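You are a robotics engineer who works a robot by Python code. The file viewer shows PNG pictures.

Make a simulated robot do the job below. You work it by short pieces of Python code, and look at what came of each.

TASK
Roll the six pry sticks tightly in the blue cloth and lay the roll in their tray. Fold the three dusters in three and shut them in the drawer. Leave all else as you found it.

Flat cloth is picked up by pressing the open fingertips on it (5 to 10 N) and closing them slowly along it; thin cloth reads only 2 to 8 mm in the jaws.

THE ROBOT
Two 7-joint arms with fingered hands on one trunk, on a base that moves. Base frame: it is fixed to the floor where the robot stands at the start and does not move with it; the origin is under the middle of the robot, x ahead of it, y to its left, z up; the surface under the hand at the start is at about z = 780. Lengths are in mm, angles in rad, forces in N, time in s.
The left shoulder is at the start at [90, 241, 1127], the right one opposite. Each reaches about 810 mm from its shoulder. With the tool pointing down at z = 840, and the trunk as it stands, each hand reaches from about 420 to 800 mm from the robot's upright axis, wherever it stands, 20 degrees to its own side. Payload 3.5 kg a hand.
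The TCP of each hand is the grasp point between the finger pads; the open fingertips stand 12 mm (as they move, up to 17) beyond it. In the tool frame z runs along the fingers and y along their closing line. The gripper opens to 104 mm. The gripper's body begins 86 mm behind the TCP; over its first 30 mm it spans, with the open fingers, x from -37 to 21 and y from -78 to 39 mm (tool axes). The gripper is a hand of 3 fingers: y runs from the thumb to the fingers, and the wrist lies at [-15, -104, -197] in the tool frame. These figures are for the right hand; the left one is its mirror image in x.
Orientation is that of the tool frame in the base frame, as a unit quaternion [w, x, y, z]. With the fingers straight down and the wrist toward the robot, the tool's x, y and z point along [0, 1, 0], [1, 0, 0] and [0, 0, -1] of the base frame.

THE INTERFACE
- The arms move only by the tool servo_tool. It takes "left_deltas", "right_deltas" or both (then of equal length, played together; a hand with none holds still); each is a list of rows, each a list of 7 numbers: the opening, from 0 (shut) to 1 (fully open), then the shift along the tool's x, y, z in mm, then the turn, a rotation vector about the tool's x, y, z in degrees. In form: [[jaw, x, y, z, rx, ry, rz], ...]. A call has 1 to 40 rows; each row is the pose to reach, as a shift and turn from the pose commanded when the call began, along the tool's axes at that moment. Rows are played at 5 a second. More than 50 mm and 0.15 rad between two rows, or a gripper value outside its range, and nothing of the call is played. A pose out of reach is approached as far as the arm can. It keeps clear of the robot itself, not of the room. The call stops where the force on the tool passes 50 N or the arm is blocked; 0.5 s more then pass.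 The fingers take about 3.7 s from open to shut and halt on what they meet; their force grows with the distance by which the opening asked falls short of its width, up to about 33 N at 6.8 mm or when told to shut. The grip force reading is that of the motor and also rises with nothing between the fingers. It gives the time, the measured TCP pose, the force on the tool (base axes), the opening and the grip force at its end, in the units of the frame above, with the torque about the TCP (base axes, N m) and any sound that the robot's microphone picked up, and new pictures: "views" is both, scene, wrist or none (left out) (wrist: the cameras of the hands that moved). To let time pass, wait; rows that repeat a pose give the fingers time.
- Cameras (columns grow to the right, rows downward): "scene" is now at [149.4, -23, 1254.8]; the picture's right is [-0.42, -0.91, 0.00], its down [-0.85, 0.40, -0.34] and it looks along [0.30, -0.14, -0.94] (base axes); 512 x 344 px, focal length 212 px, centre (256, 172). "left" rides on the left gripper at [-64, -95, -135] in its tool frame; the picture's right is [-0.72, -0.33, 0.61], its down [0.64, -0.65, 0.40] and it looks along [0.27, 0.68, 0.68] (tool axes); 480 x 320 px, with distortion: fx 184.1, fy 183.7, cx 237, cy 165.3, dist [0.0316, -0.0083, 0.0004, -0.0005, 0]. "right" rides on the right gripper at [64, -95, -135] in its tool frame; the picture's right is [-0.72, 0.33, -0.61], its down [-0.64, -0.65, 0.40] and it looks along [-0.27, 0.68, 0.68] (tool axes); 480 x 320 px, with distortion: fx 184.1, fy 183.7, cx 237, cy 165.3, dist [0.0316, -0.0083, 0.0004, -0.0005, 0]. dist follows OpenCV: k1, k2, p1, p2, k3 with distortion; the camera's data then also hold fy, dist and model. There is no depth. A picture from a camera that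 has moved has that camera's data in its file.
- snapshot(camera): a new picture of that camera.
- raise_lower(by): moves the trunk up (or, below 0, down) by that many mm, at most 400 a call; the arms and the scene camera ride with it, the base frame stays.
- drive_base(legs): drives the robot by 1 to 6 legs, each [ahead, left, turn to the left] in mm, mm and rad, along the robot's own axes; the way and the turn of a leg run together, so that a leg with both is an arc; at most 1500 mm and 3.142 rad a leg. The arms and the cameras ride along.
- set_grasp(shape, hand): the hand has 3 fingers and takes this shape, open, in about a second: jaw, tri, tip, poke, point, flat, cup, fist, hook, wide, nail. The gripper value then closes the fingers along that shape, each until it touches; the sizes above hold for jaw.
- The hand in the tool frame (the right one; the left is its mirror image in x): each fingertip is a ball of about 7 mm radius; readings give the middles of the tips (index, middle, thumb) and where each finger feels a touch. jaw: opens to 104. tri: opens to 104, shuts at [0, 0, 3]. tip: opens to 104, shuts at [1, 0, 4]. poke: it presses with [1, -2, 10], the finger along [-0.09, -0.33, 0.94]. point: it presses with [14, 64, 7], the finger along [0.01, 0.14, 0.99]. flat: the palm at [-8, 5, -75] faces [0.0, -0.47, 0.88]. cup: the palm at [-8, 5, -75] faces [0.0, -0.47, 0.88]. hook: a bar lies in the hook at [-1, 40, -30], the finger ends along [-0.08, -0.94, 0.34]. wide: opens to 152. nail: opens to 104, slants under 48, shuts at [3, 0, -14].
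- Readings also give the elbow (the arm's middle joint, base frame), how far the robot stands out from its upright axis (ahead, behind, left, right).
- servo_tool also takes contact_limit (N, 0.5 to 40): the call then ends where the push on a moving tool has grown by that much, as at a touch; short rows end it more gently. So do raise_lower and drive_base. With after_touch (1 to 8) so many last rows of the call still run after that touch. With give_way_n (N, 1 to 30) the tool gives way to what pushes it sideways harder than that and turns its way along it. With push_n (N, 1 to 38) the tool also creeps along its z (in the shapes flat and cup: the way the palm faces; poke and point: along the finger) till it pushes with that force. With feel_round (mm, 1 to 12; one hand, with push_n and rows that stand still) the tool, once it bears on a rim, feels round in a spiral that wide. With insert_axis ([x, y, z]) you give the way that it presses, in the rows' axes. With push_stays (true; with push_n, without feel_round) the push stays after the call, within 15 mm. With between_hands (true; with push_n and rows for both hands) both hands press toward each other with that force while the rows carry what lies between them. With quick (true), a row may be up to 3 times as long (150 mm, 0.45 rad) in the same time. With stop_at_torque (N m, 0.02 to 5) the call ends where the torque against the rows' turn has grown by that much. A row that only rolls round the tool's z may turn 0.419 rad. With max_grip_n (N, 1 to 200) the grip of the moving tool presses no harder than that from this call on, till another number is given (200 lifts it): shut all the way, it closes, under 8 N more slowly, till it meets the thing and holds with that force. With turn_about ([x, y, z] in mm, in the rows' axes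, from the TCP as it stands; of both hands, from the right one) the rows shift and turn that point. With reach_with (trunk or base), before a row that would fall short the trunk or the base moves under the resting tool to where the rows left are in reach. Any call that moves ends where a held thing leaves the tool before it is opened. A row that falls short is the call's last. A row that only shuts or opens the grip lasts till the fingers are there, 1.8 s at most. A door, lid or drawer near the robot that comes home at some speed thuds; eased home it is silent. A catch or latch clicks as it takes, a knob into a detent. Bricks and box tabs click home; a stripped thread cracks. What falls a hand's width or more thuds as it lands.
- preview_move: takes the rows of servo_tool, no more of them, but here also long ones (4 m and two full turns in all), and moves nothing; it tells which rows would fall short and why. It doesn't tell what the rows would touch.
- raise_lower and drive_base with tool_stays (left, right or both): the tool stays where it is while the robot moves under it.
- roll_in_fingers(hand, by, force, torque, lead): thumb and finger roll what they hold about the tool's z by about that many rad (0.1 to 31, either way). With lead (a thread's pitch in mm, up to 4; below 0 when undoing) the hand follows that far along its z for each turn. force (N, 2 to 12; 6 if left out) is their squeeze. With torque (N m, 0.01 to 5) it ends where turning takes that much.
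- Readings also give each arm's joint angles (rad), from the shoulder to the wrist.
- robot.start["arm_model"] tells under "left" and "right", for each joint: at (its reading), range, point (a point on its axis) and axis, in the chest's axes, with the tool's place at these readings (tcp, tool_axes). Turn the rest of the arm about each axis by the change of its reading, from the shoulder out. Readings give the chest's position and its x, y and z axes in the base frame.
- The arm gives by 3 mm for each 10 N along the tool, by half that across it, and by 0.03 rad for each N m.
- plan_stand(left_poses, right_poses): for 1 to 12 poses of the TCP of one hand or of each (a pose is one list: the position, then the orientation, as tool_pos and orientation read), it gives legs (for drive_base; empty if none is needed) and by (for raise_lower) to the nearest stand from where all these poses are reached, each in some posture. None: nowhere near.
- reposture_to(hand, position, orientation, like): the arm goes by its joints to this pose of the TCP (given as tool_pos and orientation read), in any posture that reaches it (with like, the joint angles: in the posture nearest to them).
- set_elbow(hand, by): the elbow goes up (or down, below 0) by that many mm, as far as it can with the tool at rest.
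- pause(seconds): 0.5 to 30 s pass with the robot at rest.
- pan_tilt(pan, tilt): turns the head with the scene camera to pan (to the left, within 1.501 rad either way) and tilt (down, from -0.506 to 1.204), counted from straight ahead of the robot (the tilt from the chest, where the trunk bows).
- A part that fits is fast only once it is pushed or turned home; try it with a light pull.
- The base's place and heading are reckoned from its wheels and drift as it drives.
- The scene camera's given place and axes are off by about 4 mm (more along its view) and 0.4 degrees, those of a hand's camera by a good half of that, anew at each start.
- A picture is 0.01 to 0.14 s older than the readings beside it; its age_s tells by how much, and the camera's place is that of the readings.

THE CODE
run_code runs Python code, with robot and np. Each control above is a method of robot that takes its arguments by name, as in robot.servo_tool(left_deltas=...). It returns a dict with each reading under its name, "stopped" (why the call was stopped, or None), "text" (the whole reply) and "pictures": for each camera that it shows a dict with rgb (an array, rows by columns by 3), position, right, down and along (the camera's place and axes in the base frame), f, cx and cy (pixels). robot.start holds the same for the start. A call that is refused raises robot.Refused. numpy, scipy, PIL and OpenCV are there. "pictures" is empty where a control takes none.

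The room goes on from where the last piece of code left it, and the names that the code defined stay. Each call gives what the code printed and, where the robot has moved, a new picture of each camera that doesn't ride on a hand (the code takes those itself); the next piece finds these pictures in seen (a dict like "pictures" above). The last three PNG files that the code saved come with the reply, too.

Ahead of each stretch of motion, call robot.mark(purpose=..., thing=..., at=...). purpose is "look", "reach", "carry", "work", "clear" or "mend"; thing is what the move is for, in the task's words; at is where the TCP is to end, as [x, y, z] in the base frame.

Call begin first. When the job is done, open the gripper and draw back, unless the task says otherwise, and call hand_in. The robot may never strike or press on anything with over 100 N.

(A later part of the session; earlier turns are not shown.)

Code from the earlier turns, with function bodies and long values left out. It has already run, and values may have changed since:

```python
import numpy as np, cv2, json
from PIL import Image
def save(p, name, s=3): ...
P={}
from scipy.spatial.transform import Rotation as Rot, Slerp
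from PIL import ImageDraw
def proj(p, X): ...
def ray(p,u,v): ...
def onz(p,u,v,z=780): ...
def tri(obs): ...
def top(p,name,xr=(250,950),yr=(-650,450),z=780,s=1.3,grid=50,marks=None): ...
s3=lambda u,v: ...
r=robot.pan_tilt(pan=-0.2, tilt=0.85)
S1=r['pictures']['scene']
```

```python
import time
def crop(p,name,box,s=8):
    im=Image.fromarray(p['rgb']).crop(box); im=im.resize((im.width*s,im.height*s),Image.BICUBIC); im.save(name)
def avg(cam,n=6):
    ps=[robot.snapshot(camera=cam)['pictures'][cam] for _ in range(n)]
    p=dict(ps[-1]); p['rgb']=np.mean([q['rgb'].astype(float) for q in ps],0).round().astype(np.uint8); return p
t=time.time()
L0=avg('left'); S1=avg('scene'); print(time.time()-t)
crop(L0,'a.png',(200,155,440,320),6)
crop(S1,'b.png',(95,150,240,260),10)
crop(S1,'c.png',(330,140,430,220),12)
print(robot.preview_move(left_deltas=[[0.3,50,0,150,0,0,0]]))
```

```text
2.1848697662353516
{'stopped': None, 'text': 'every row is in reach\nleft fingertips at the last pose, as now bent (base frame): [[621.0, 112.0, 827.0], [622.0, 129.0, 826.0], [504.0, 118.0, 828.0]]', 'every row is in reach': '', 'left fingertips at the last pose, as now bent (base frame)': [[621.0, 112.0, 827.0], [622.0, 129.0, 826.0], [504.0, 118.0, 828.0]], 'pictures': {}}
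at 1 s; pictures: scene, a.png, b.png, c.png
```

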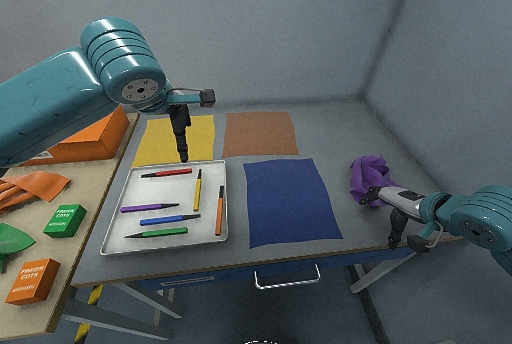

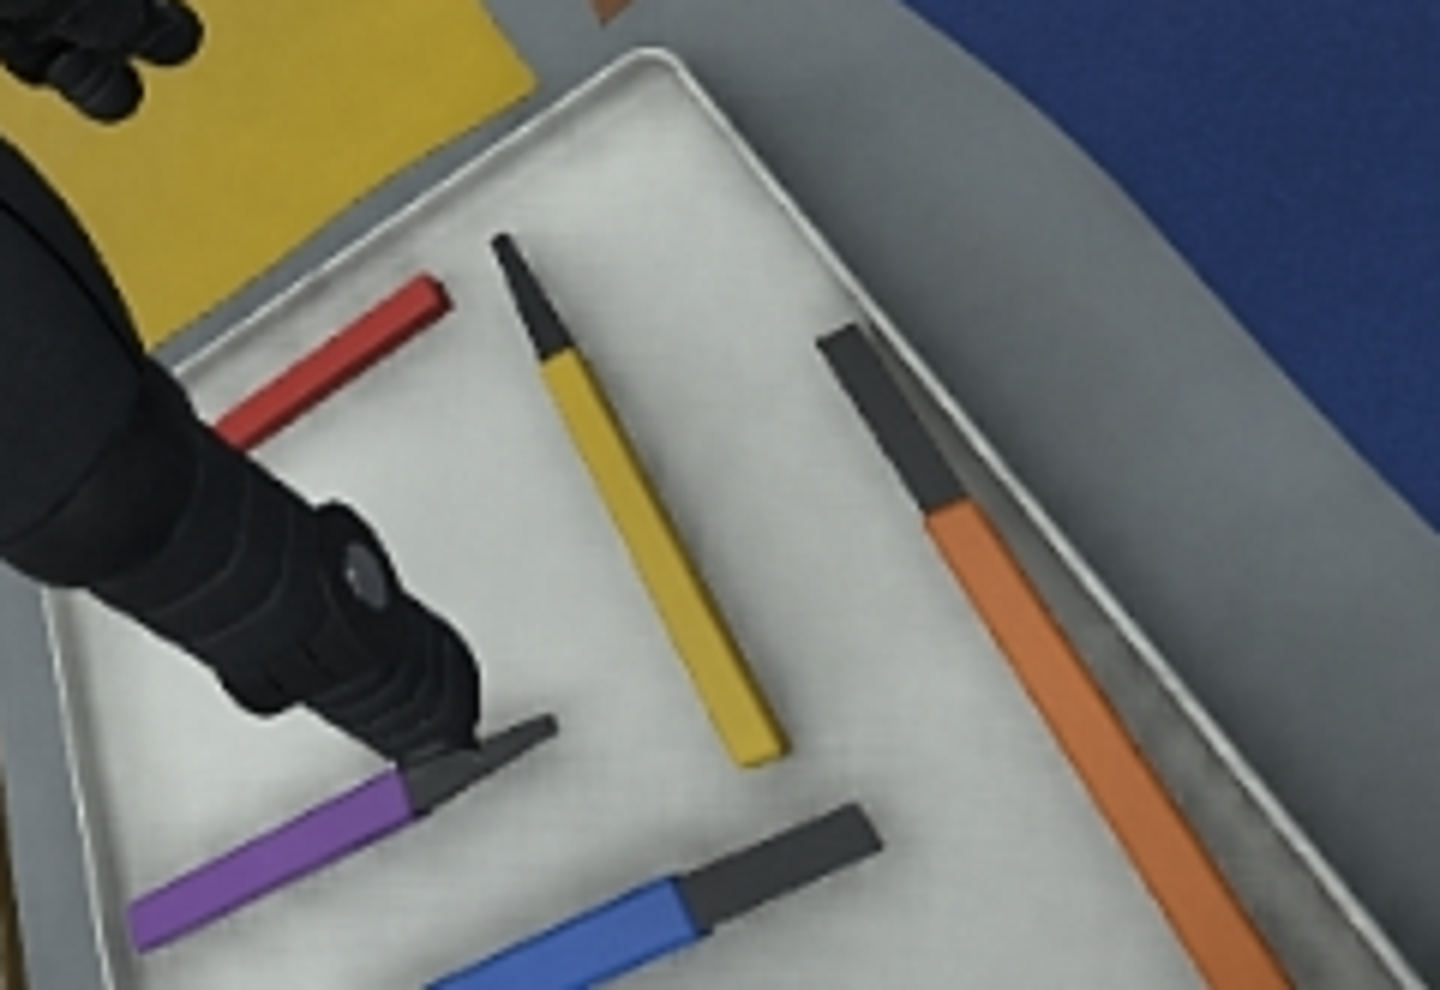

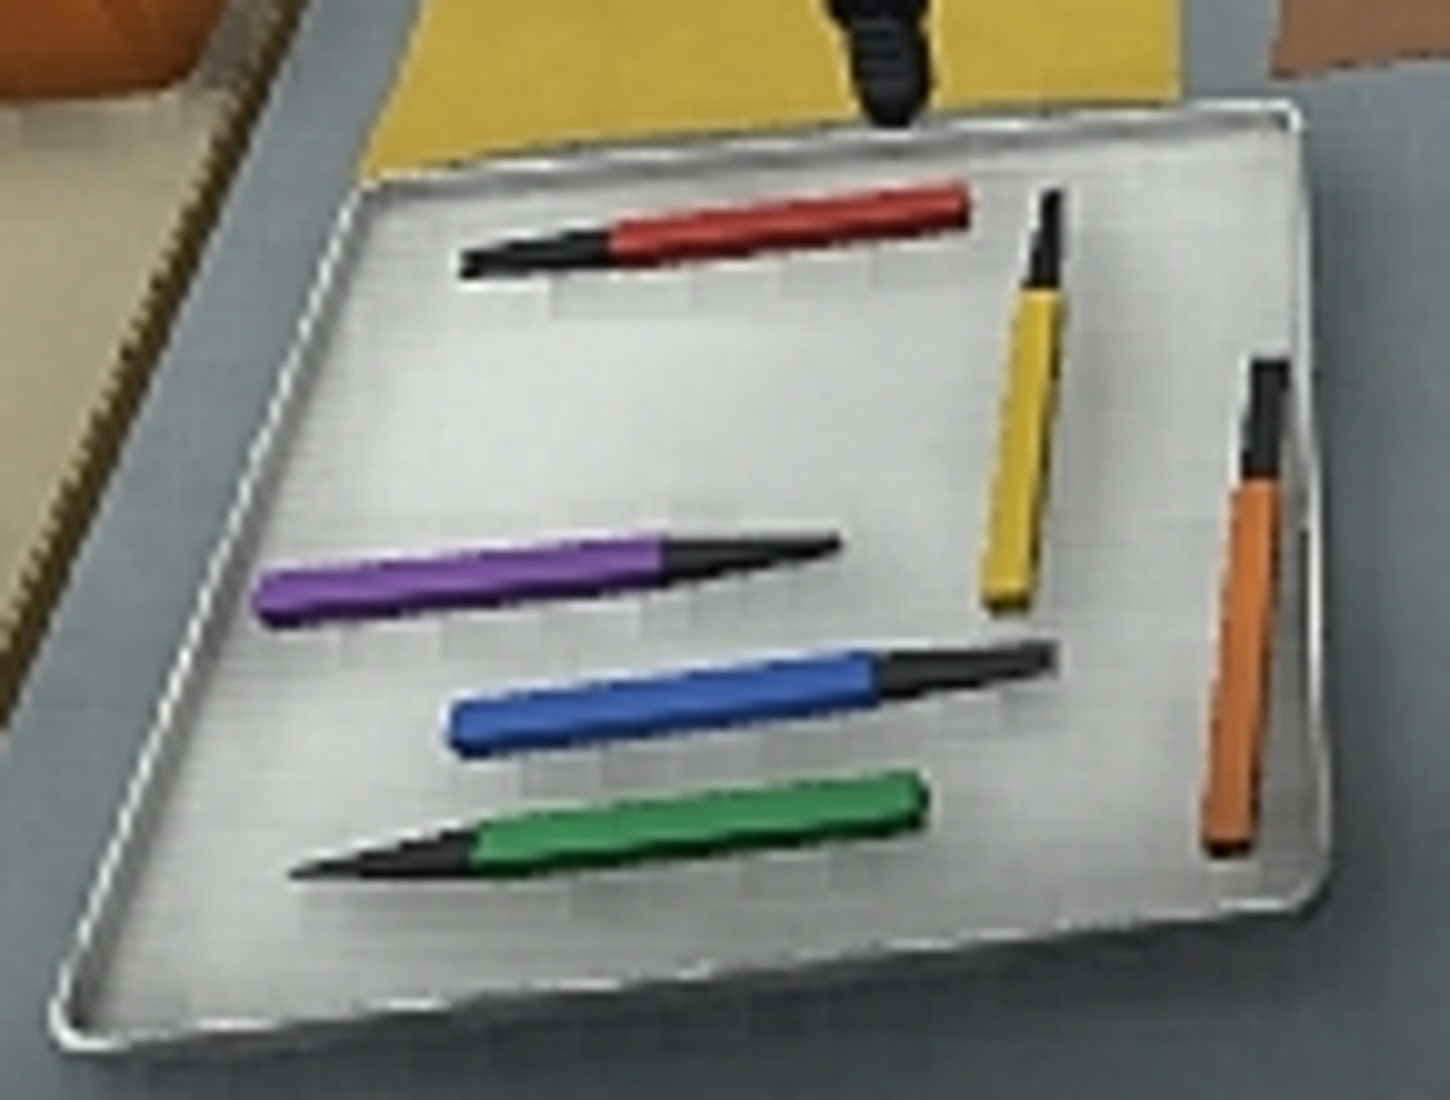

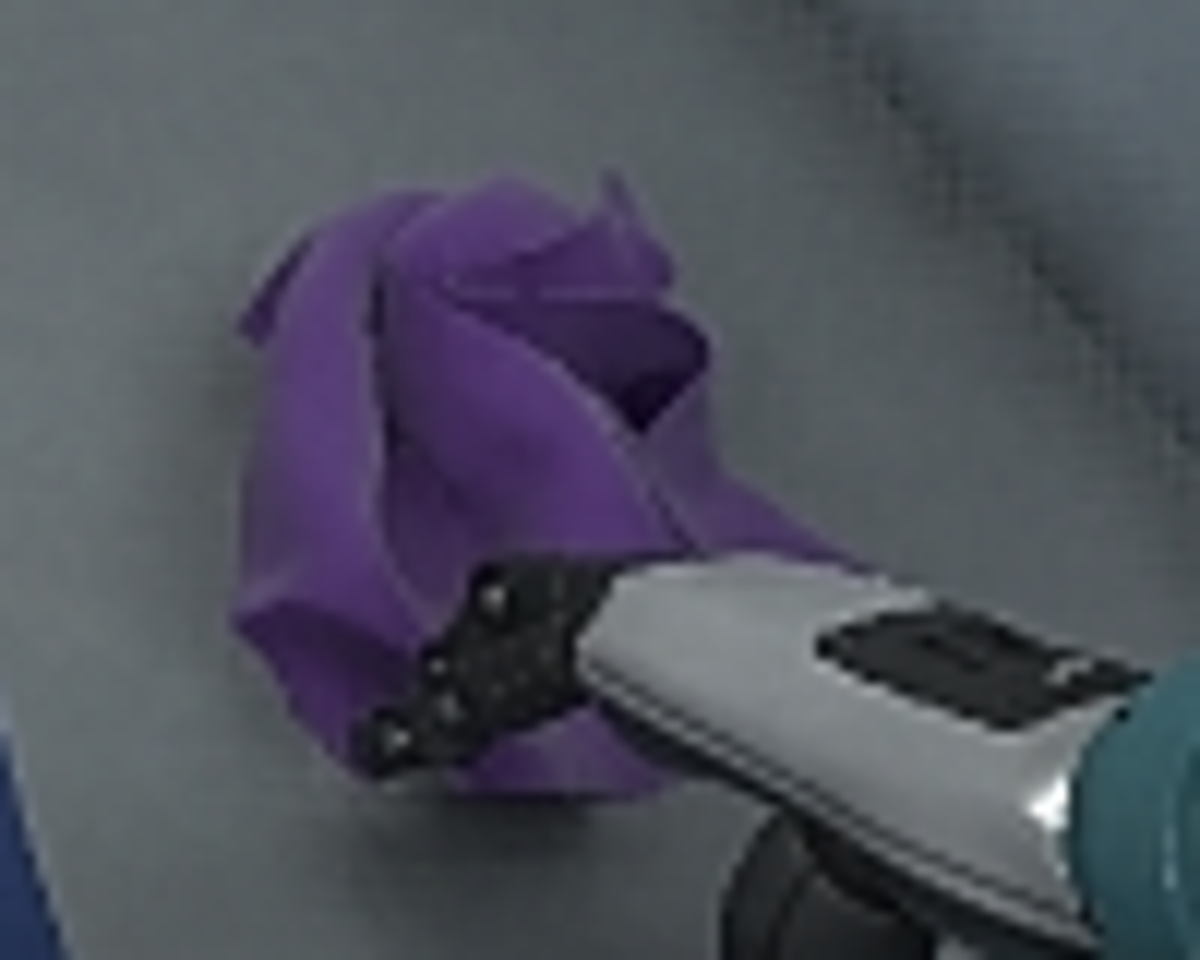

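```python
A=lambda u,v:(200+u/6, 155+v/6)
B=lambda u,v:(95+u/10,150+v/10)
for n,a,b in [('y butt',(757,760),(1005,600)),('y junc',(557,358),(1038,288)),('o junc',(947,508),(1255,480)),('o tip',(836,333),(1270,360)),('b junc',(688,905),(875,665)),('b tip',(868,826),(1055,655)),('p butt',(135,925),(258,587)),('p junc',(405,790),(665,550)),('r butt',(433,283),(965,195)),('rim',(650,50),(1295,105)),('ycorner',(540,88),(1180,100)),('ocorner',(601,25),(1272,75))]:
    X,res=tri([(L0,*A(*a)),(S1,*B(*b))]); print(n,X.round(1),res, onz(L0,*A(*a),z=793).round(1), onz(S1,*B(*b),z=793).round(1))
print('width orange', np.linalg.norm(onz(L0,*A(925,517),z=793)-onz(L0,*A(970,499),z=793)))
print('width blue', np.linalg.norm(onz(L0,*A(672,878),z=793)-onz(L0,*A(700,930),z=793)))
def q2R(q): return Rot.from_quat([q[1],q[2],q[3],q[0]]).as_matrix()
st=robot.start
for h in ['left','right']:
    R=q2R(st[h+'_orientation']); T=np.array(st[h+'_tool_pos'])+np.array(st[h+'_fingertips'])@R.T
    print(h,T.round(1)); print(proj(S1,T).round(1)); print(proj(P[h],T).round(1))
top(L0,'a.png',xr=(400,720),yr=(-30,330),z=793,s=3.5,grid=20)
top(S1,'b.png',xr=(400,720),yr=(-30,330),z=793,s=3.5,grid=20)
```

```text
y butt [501.4  87.5 788.3] [3.8 3.8] [501.5  90.2 793. ] [497.3  82.7 793. ]
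y junc [604.7  75.1 793.1] [3.4 3.4] [605.6  78.5 793. ] [603.7  71.7 793. ]
o junc [525.7  17.6 788.2] [2.6 2.6] [524.9  20.  793. ] [522.3  14.7 793. ]
o tip [573.4  10.3 780. ] [3. 3.] [569.2  13.  793. ] [563.1   6.7 793. ]
b junc [484.2 118.3 795. ] [3. 3.] [484.8 122.2 793. ] [484.3 115.9 793. ]
b tip [482.5  74.6 786.9] [3.2 3.2] [482.6  76.5 793. ] [478.1  70.3 793. ]
p butt [537.2 275.  800.1] [2.3 2.3] [539.9 284.1 793. ] [540.5 276.8 793. ]
p junc [530.7 174.3 796.6] [3.6 3.6] [532.7 180.3 793. ] [531.1 172.1 793. ]
r butt [649.4  96.9 791.4] [3.7 3.7] [649.9 100.2 793. ] [645.8  92.9 793. ]
rim [679.3  -5.9 777.5] [4.9 4.9] [669.1  -0.8 793. ] [664.4 -10.9 793. ]
ycorner [699.6  31.5 768.4] [4.3 4.3] [683.6  33.5 793. ] [674.   25.1 793. ]
ocorner [7.068e+02 5.000e-01 7.660e+02] [4.9 4.9] [688.1   5.3 793. ] [679.5  -4.9 793. ]
width orange 10.460099574373595
width blue 10.13639439638212
left [[620.7  62.6 976.7]
 [621.4  79.4 975.8]
 [504.4  68.4 978.3]]
[[186.9 123.7]
 [179.7 124.7]
 [183.  157.5]]
[[231.5 160.2]
 [221.7 169.3]
 [273.3 266.7]]
right [[ 424.5 -339.6  819.5]
 [ 425.  -356.6  818.4]
 [ 307.5 -345.3  820.2]]
[[360.1 200.5]
 [365.8 199.5]
 [389.5 243.2]]
[[242.9 159. ]
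 [252.6 168.3]
 [199.8 265.1]]
at 1 s; pictures: a.png, b.png
```

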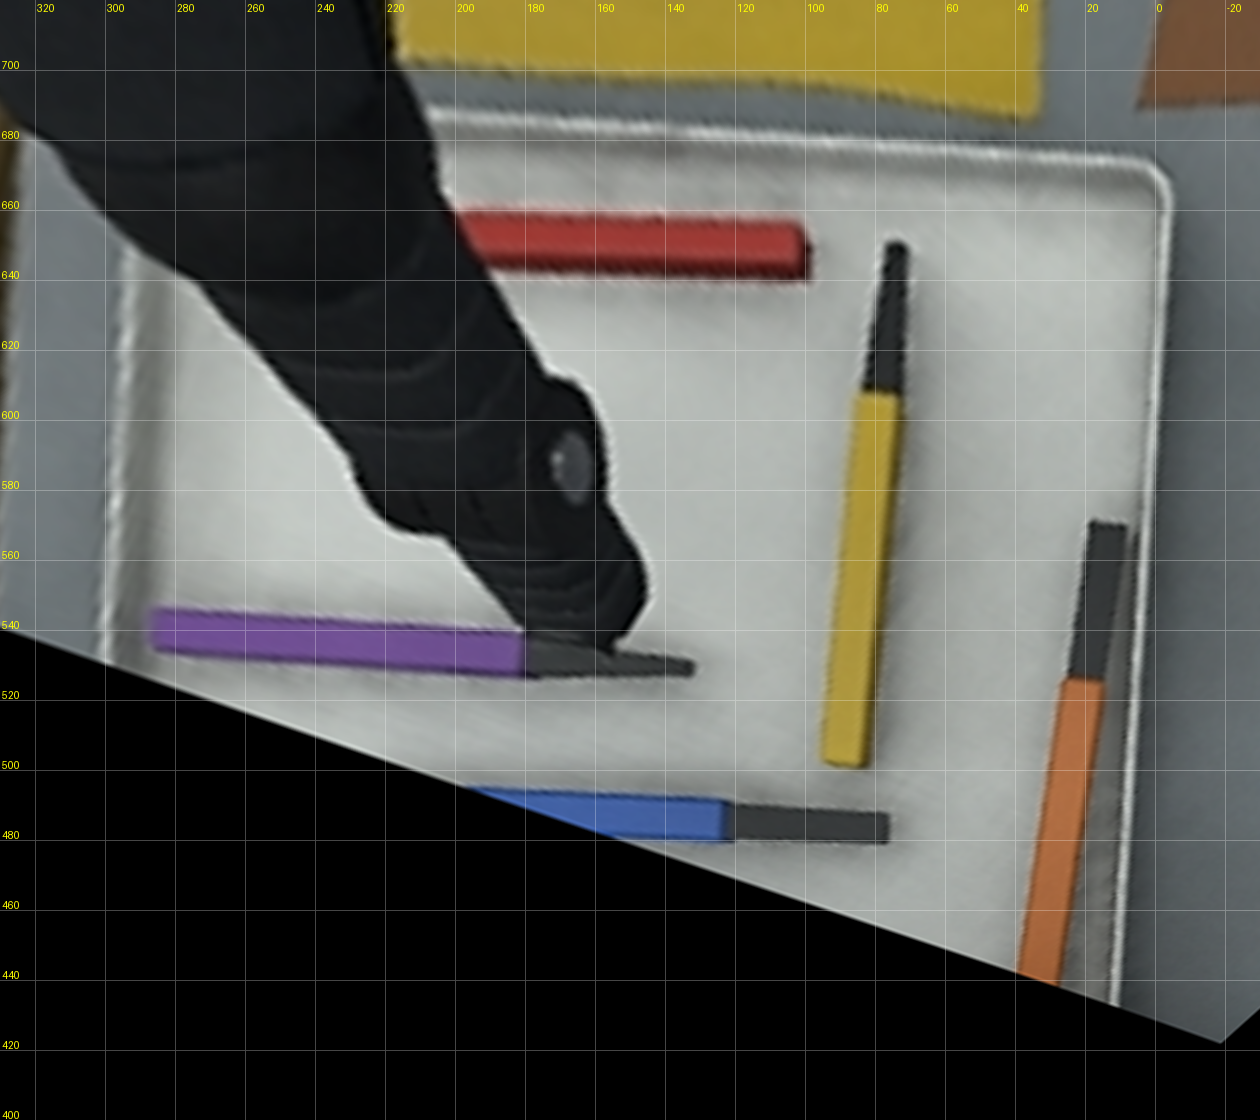

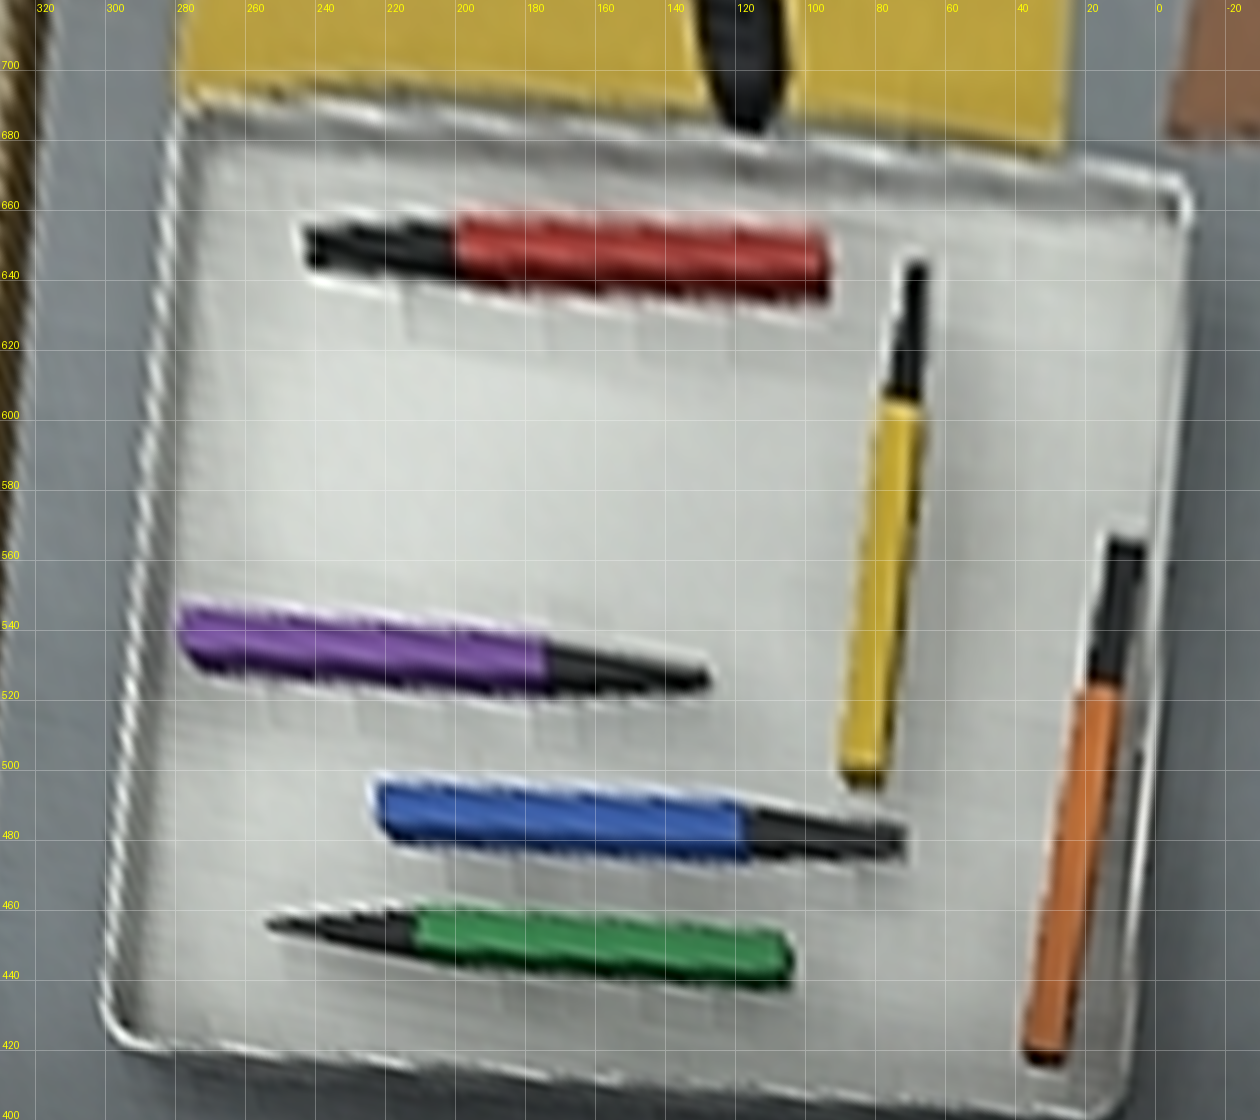

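```python
def tips(st,h):
    R=q2R(st[h+'_orientation']); return np.array(st[h+'_tool_pos'])+np.array(st[h+'_fingertips'])@R.T
def overlay(p,pts,box,s,rad=7):
    im=Image.fromarray(p['rgb']).crop(box); im=im.resize((im.width*s,im.height*s),Image.BICUBIC)
    a=np.asarray(im).astype(float); a=(255*(a/255)**0.6).astype(np.uint8); im=Image.fromarray(a)
    d=ImageDraw.Draw(im)
    for X in pts:
        v=X-p['position']; v/=np.linalg.norm(v); e1=np.cross(v,[0.3,0.5,0.1]); e1/=np.linalg.norm(e1); e2=np.cross(v,e1)
        C=np.array([X+rad*(np.cos(t)*e1+np.sin(t)*e2) for t in np.linspace(0,2*np.pi,30)])
        uv=(proj(p,C)-np.array(box[:2]))*s
        if np.isfinite(uv).all(): d.line([tuple(x) for x in uv],fill=(255,0,0))
    return im
def montage(ims,name):
    W=sum(i.width for i in ims); H=max(i.height for i in ims); M=Image.new('RGB',(W,H)); x=0
    for i in ims: M.paste(i,(x,0)); x+=i.width
    M.save(name)
R0=avg('right')
montage([overlay(L0,tips(st,'left'),(200,140,260,190),10),overlay(L0,tips(st,'left'),(240,235,300,290),10)],'a.png')
montage([overlay(R0,tips(st,'right'),(225,140,285,190),10),overlay(R0,tips(st,'right'),(175,235,235,290),10)],'b.png')
montage([overlay(S1,tips(st,'left'),(165,110,200,170),12),overlay(S1,tips(st,'right'),(345,180,410,255),10)],'c.png')
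```

```text
at 1 s; pictures: a.png, b.png, c.png
```

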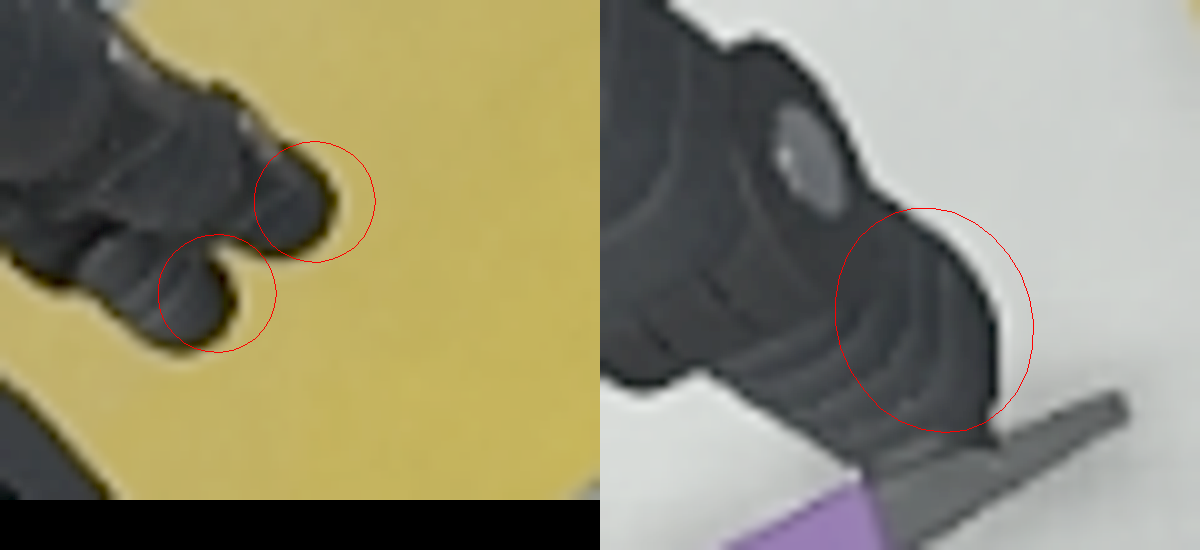

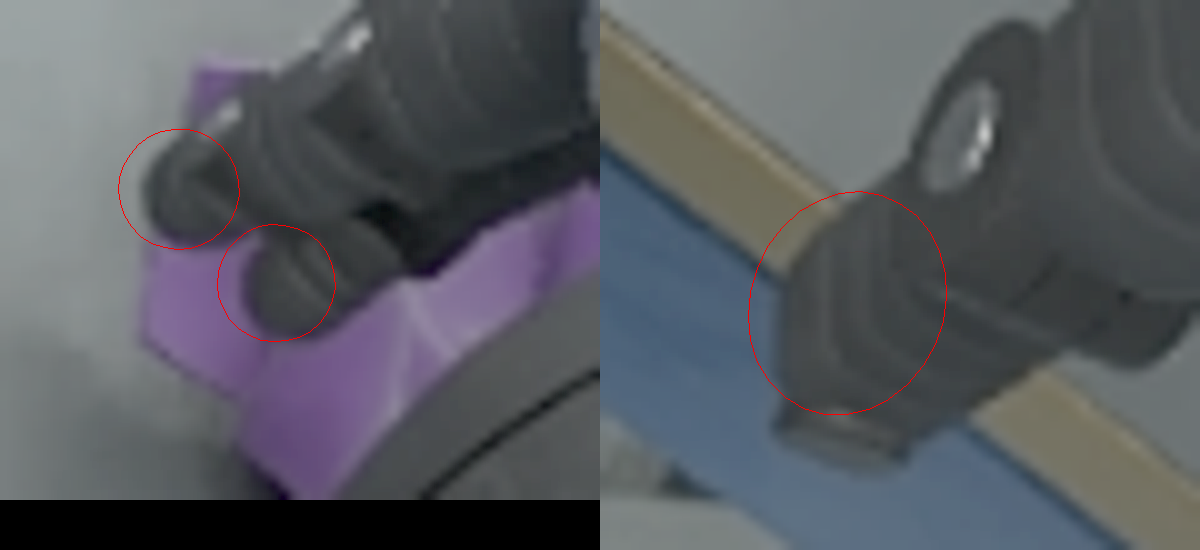

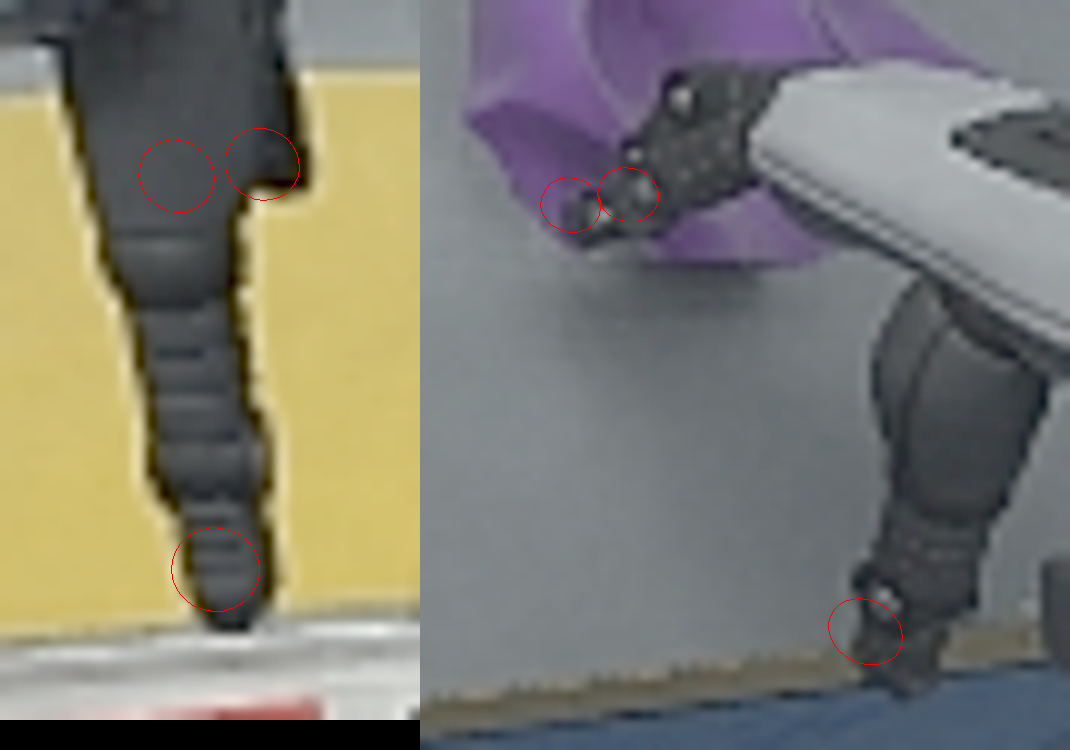

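```python
robot.mark(purpose='look', thing='room beside the bench', at=[366,-346,822])
r=robot.pan_tilt(pan=-1.0, tilt=0.85)
S2=avg('scene'); save(S2,'a.png')
top(S2,'b.png',xr=(-600,1100),yr=(-1200,500),z=0,s=0.7,grid=100)
```

```text
at 3 s; pictures: scene, a.png, b.png
```

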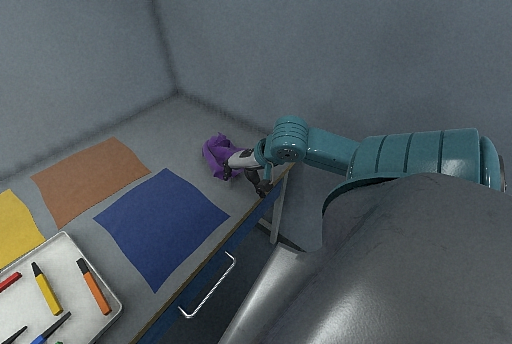

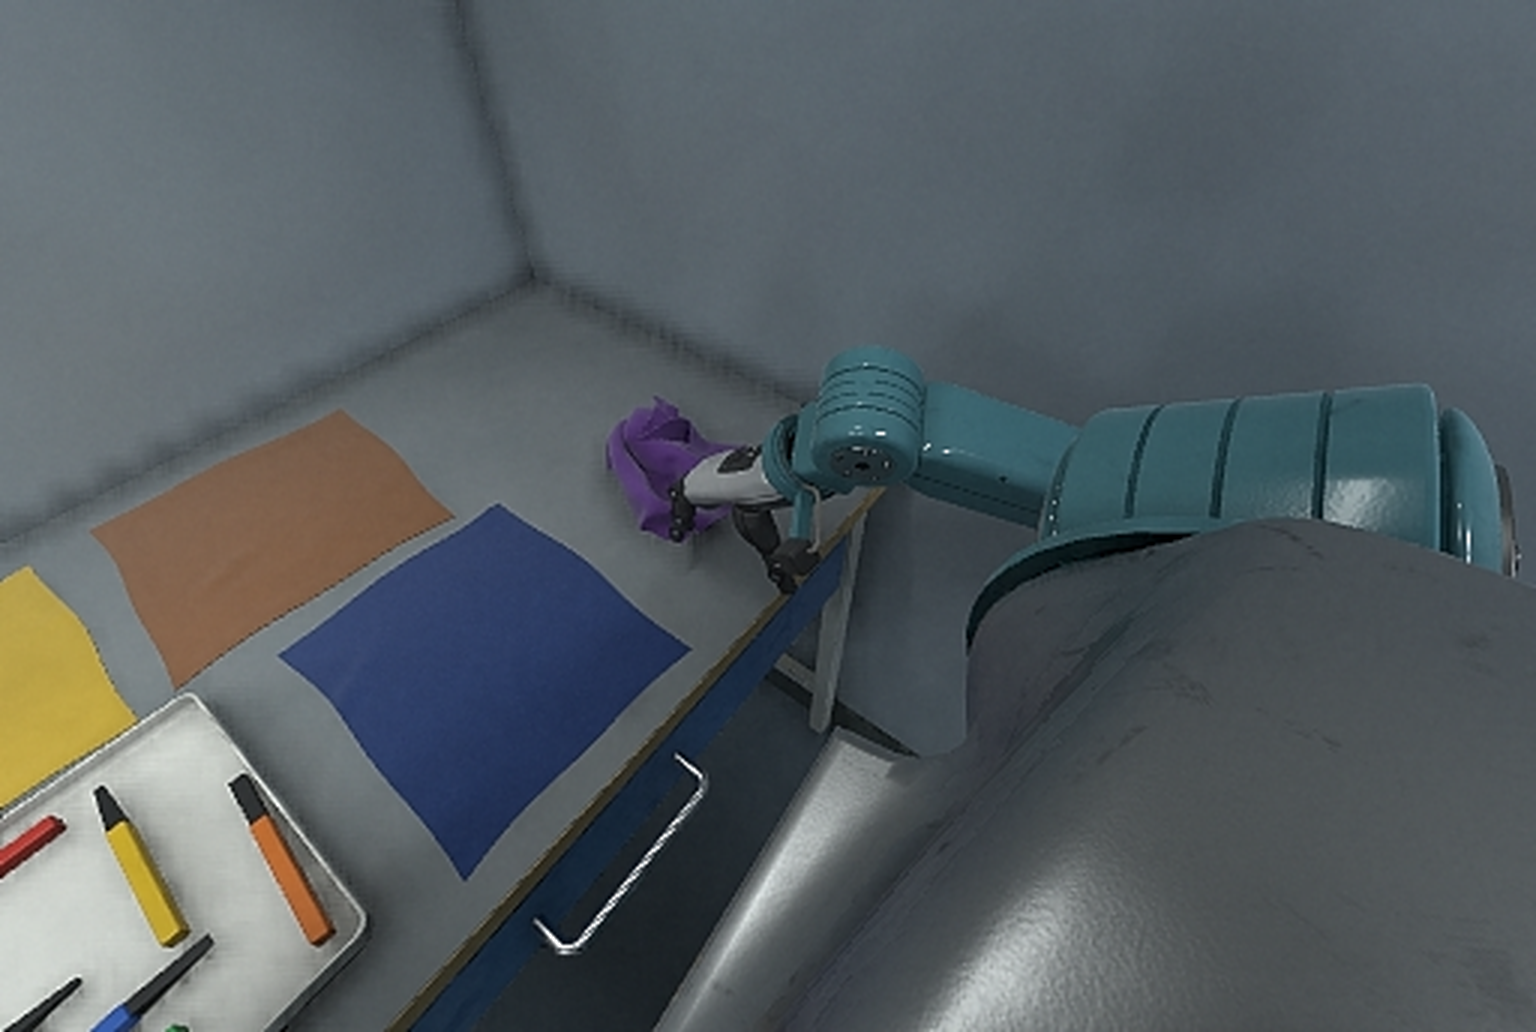

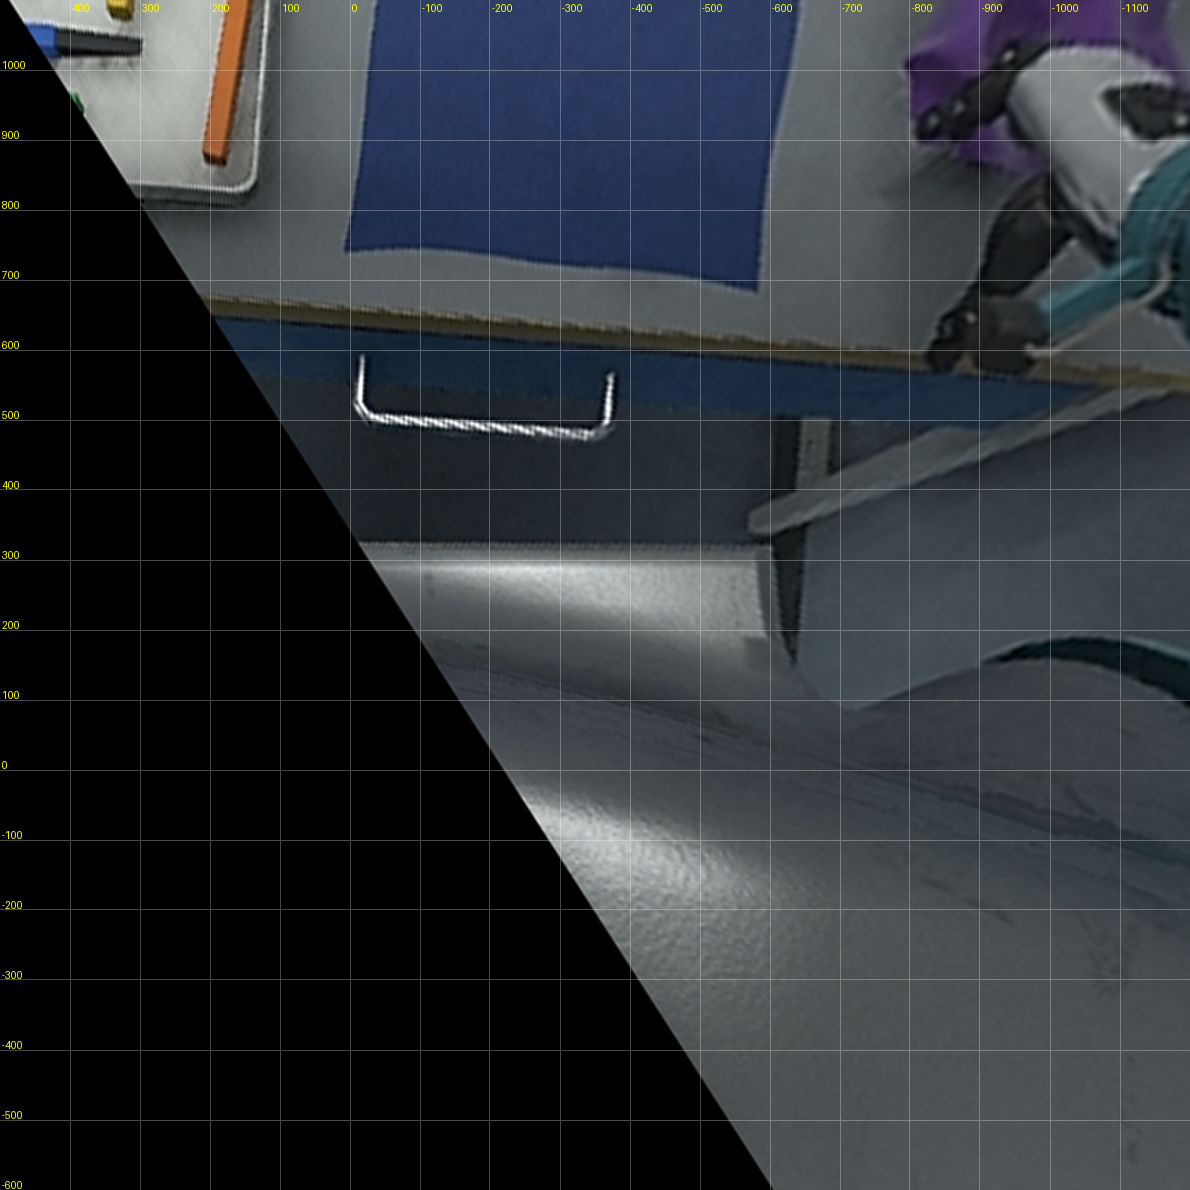

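```python
from scipy.optimize import least_squares
AM=robot.start['arm_model']
ST=dict(r)
def upd(r):
    global ST
    if 'left_tool_pos' in r: ST=dict(r)
    return r
def fk_chest(h,q):
    m=AM[h]; R=np.eye(3); t=np.zeros(3); pts=[]
    for i in range(7):
        a=np.array(m['axis'][i]); a=a/np.linalg.norm(a); p=np.array(m['point'][i])
        pts.append(R@p+t)
        Ri=Rot.from_rotvec(a*(q[i]-m['at'][i])).as_matrix()
        t=t+R@(p-Ri@p); R=R@Ri
    return R@np.array(m['tcp'])+t, R@np.array(m['tool_axes']).T, np.array(pts)
def chest(st=None):
    st=st or ST; return np.array(st['chest position']), np.array(st['chest axes']).T
def fk(h,q,ch=None):
    c,C=ch or chest(); p,R,pts=fk_chest(h,q); return C@p+c, C@R, pts@C.T+c
def RT(yaw=0,pitch=0,roll=0):
    # fingers down; yaw about z (deg), pitch>0: fingers point ahead, roll about the horizontal closing line
    R0=np.array([[0,1,0],[1,0,0],[0,0,-1.]]).T
    return Rot.from_euler('z',yaw,degrees=True).as_matrix()@Rot.from_euler('y',-pitch,degrees=True).as_matrix()@Rot.from_euler('x',roll,degrees=True).as_matrix()@R0
def R2q(R):
    x,y,z,w=Rot.from_matrix(R).as_quat(); return [w,x,y,z]
def ik(h,p,R,q0=None,ch=None,w=0.5):
    rg=np.array(AM[h]['range']); q0=np.array(ST[h+'_joint angles'] if q0 is None else q0); q0=np.clip(q0,rg[:,0]+.011,rg[:,1]-.011)
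    def f(q):
        a,B,_=fk(h,q,ch); return np.r_[a-p, 300*Rot.from_matrix(B@R.T).as_rotvec(), w*(q-q0)]
    s=least_squares(f,q0,bounds=(rg[:,0]+.01,rg[:,1]-.01)); e=np.linalg.norm(s.fun[:6])
    return s.x,e,fk(h,s.x,ch)[2][3]
print(fk('right',ST['right_joint angles'])[0], fk('right',ST['right_joint angles'])[2].round())
print(fk('left',ST['left_joint angles'])[2].round())
def cur(h): return np.array(ST[h+'_tool_pos'],float), q2R(ST[h+'_orientation'])
def row(h,p,R,j,base=None):
    p0,R0_=base or cur(h)
    return [float(j)]+list(R0_.T@(np.array(p)-p0))+list(np.degrees(Rot.from_matrix(R0_.T@R).as_rotvec()))
def pv(h,poses,dx=0,dy=0):
    rows=[row(h,np.array(p)+[dx,dy,0],R,0.5) for p,R in poses]
    try: return robot.preview_move(**{h+'_deltas':rows})['text']
    except robot.Refused as e: return 'refused '+str(e)
for dx in [0,100]:
    print('--- back',dx)
    print(pv('left',[((452,165,792),RT(-4)),((440,-160,860),RT(-4)),((440,-160,800),RT(-4)),((650,160,860),RT(-2)),((650,160,792),RT(-2))],dx))
    print(pv('left',[((450,-80,860),RT(-20)),((385,-80,792),RT(-20)),((480,-80,792),RT(-20))],dx))
    print(pv('right',[((450,-240,860),RT(15)),((372,-240,792),RT(15)),((480,-240,792),RT(15))],dx))
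    print(pv('right',[((450,-160,860),RT(30)),((480,25,860),RT(82)),((480,25,792),RT(82)),((555,83,792),RT(84)),((440,-160,860),RT(-4)),((440,-160,800),RT(-4))],dx))
    for h,p,R in [('left',(440,-160,800),RT(-4)),('left',(385,-80,792),RT(-20)),('right',(440,-160,800),RT(-4)),('right',(480,25,792),RT(82)),('right',(372,-240,792),RT(15))]:
        q,e,el=ik(h,np.array(p)+[dx,0,0],R); print(h,p,q.round(2),round(e,1),el.round())
```

```text
[ 366.40306625 -346.16519397  822.30189115] [[  90. -174. 1128.]
 [  90. -240. 1128.]
 [  59. -308. 1075.]
 [  15. -471.  945.]
 [ 105. -448.  958.]
 [ 262. -361. 1019.]
 [ 295. -361.  975.]]
[[  90.  174. 1128.]
 [  90.  240. 1128.]
 [ 172.  277. 1114.]
 [ 375.  336. 1090.]
 [ 421.  259. 1117.]
 [ 459.   84. 1177.]
 [ 492.   84. 1133.]]
--- back 0
every row is in reach
left fingertips at the last pose, as now bent (base frame): [[708.0, 152.0, 789.0], [710.0, 169.0, 788.0], [591.0, 162.0, 790.0]]
every row is in reach
left fingertips at the last pose, as now bent (base frame): [[532.0, -105.0, 789.0], [539.0, -90.0, 788.0], [424.0, -60.0, 790.0]]
every row is in reach
right fingertips at the last pose, as now bent (base frame): [[535.0, -219.0, 789.0], [540.0, -235.0, 788.0], [423.0, -255.0, 790.0]]
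every row is in reach
right fingertips at the last pose, as now bent (base frame): [[499.0, -158.0, 797.0], [498.0, -175.0, 796.0], [381.0, -156.0, 798.0]]
left (440, -160, 800) [ 1.3  -0.24 -1.59  1.46  0.46 -1.64  1.59] 0.0 [345. 142. 998.]
left (385, -80, 792) [ 1.24  0.1  -1.63  1.99  0.4  -1.63  1.47] 0.0 [351. 243. 974.]
right (440, -160, 800) [ 0.32  0.26 -0.45  2.31 -0.06 -1.75  0.56] 0.0 [ 151. -306.  838.]
right (480, 25, 792) [ 0.76  0.03 -0.58  1.61  0.79 -1.55 -0.66] 0.0 [ 271. -234.  885.]
right (372, -240, 792) [-0.04  0.75 -0.15  2.5   0.46 -1.37  0.43] 2.6 [  65. -444.  904.]
--- back 100
every row is in reach
left fingertips at the last pose, as now bent (base frame): [[808.0, 152.0, 789.0], [810.0, 169.0, 788.0], [691.0, 162.0, 790.0]]
every row is in reach
left fingertips at the last pose, as now bent (base frame): [[632.0, -106.0, 789.0], [639.0, -90.0, 788.0], [524.0, -60.0, 790.0]]
every row is in reach
right fingertips at the last pose, as now bent (base frame): [[635.0, -219.0, 789.0], [640.0, -236.0, 788.0], [523.0, -255.0, 790.0]]
right hand would fall short: row 4, 5 (row 4: the arm is stretched; short by 44.0 mm and 0.017 rad; another posture of the arm reaches the last pose; with reach_with the robot looks for a place from which the rows are in reach)
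right fingertips at the last pose, as now bent (base frame): [[599.0, -158.0, 797.0], [598.0, -175.0, 796.0], [481.0, -156.0, 798.0]]
left (440, -160, 800) [ 1.37 -0.29 -1.51  1.06  0.53 -1.36  1.36] 0.0 [ 349.  127. 1020.]
left (385, -80, 792) [ 1.3   0.12 -1.53  1.69  0.5  -1.38  1.25] 0.0 [361. 248. 992.]
right (440, -160, 800) [ 0.57  0.2  -0.41  1.94  0.03 -1.63  0.51] 0.0 [ 223. -289.  860.]
right (480, 25, 792) [ 1.02 -0.13 -0.41  1.02  0.76 -1.46 -0.96] 0.0 [ 327. -190.  945.]
right (372, -240, 792) [ 0.31  0.58 -0.21  2.18  0.51 -1.44  0.25] 0.0 [ 148. -399.  876.]
at 3 s; pictures: scene
```

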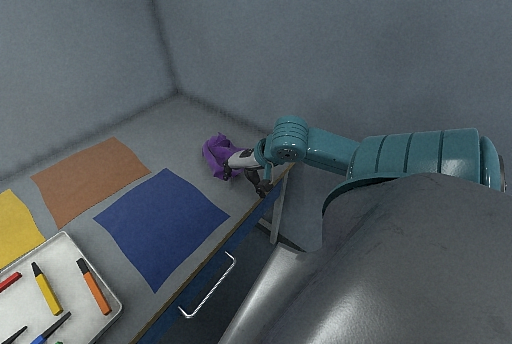

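```python
from scipy.interpolate import PchipInterpolator, CubicHermiteSpline
R00=RT()
def ypr(R):
    a=Rot.from_matrix(R@R00.T).as_euler('ZYX',degrees=True); return np.array([a[0],-a[1],a[2]])
JAW={'left':1.0,'right':1.0}
def state(h):
    p,R=cur(h); return np.r_[p,ypr(R),JAW[h]]
def W(p,yaw=0,pitch=0,roll=0,gap=None):
    return np.r_[np.array(p,float),yaw,pitch,roll,np.nan if gap is None else gap/104.]
def plan(hw,v=170,w=32,T=None,jv=27):
    K=len(next(iter(hw.values()))); S={}
    for h,wps in hw.items():
        X=[state(h)]
        for x in wps:
            x=np.array(x,float)
            if np.isnan(x[6]): x[6]=X[-1][6]
            X.append(x)
        S[h]=np.array(X)
    vs=np.broadcast_to(v,(K,)).astype(float)
    dt=np.zeros(K)
    for X in S.values():
        D=np.diff(X,axis=0)
        dt=np.maximum(dt,np.maximum.reduce([np.linalg.norm(D[:,:3],axis=1)/vs,np.linalg.norm(D[:,3:6],axis=1)/w,np.abs(D[:,6])*104/jv]))
    dt=np.maximum(dt,0.2); dt[0]+=0.1; dt[-1]+=0.1
    if T is not None: dt=np.array(T,float)
    for it in range(40):
        t=np.r_[0,np.cumsum(dt)]; n=int(np.ceil(t[-1]/0.2-1e-6)); ts=np.linspace(0,t[-1],n+1); out={}; bad=set()
        for h,X in S.items():
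            d=PchipInterpolator(t,X).derivative()(t); d[0]*=0.3; d[-1]*=0.2
            Y=CubicHermiteSpline(t,X,d)(ts); out[h]=Y
            for i in range(n):
                if np.linalg.norm(Y[i+1,:3]-Y[i,:3])>48 or Rot.from_matrix(RT(*Y[i+1,3:6])@RT(*Y[i,3:6]).T).magnitude()>0.143:
                    bad.add(min(K-1,np.searchsorted(t,(ts[i]+ts[i+1])/2)-1))
        if not bad: break
        for k in bad: dt[k]*=1.07
    return {h:Y[1:] for h,Y in out.items()}
def brief(r,hs=('left','right')):
    print('t',r['time'],'stopped:',r['stopped'], *[f'{k}: {r[k]}' for k in r if 'sound' in k or 'heard' in k])
    for h in hs:
        print(' ',h,r[h+'_tool_pos'],ypr(q2R(r[h+'_orientation'])).round(1),'F',r[h+'_contact_force'],'gap',r[h+'_finger_gap'],'grip',r[h+'_grip_force'],'elb',r[h+'_elbow'])
    for k in r:
        if k not in robot.start and k!='pictures': print('  +',k,r[k])
def play(Y,hold=0,quiet=False,**kw):
    Y={h:np.vstack([y]+[y[-1:]]*hold) for h,y in Y.items()}
    n=len(next(iter(Y.values()))); nc=int(np.ceil(n/40)); edges=np.linspace(0,n,nc+1).round().astype(int)
    for a,b in zip(edges[:-1],edges[1:]):
        args={h+'_deltas':[row(h,y[:3],RT(*y[3:6]),np.clip(y[6],0,1)) for y in yy[a:b]] for h,yy in Y.items()}
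        r=upd(robot.servo_tool(**args,**kw))
        for h in Y: JAW[h]=float(np.clip(Y[h][b-1,6],0,1))
        if r['stopped']: break
    if not quiet: brief(r,list(Y))
    return r
def check(Y):
    n=len(next(iter(Y.values()))); idx=np.unique(np.linspace(0,n-1,min(n,40)).round().astype(int))
    args={h+'_deltas':[row(h,y[:3],RT(*y[3:6]),np.clip(y[6],0,1)) for y in yy[idx]] for h,yy in Y.items()}
    return robot.preview_move(**args)['text']
def go(left=None,right=None,v=170,w=32,T=None,hold=0,dry=False,quiet=False,**kw):
    hw={h:x for h,x in [('left',left),('right',right)] if x is not None}
    Y=plan(hw,v,w,T); c=check(Y)
    if dry: print(len(next(iter(Y.values()))),'rows',c); return Y
    if not c.startswith('every row is in reach'): raise RuntimeError(c)
    return play(Y,hold,quiet,**kw)
def mark(purpose,thing,at): robot.mark(purpose=purpose,thing=thing,at=[float(round(x,1)) for x in at[:3]])
_avg=avg
def avg(cam,n=4):
    p=_avg(cam,n)
    if cam=='scene': p['cx']+=1.3; p['cy']+=0.5
    if cam=='left': p['cx']-=0.5
    return p
mark('look','pry sticks and blue cloth',[563,68,980])
upd(robot.pan_tilt(pan=-0.15,tilt=0.95))
mark('reach','green pry stick',[453,172,830])
r=go(left=[W((453,172,830),-3.7,gap=24)])
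print(r['left_fingertips'])
L=avg('left'); save(L,'a.png'); top(L,'b.png',xr=(400,720),yr=(-30,330),z=792,s=3.5,grid=20)
```

```text
t 8.0 stopped: None
  left [453.7, 171.9, 830.3] [-3.8  0.3 -0.2] F [0.2, -0.3, 0.2] gap 24.0 grip 0.0 elb [268.0, 462.1, 1022.0]
  + left joints allow a turn about the tool's z of [4.189, -1.571]
[[-6.7, 14.3, 3.2], [11.1, 17.2, 3.0], [-1.4, -11.9, 0.9]]
at 8 s; pictures: scene, a.png, b.png
```

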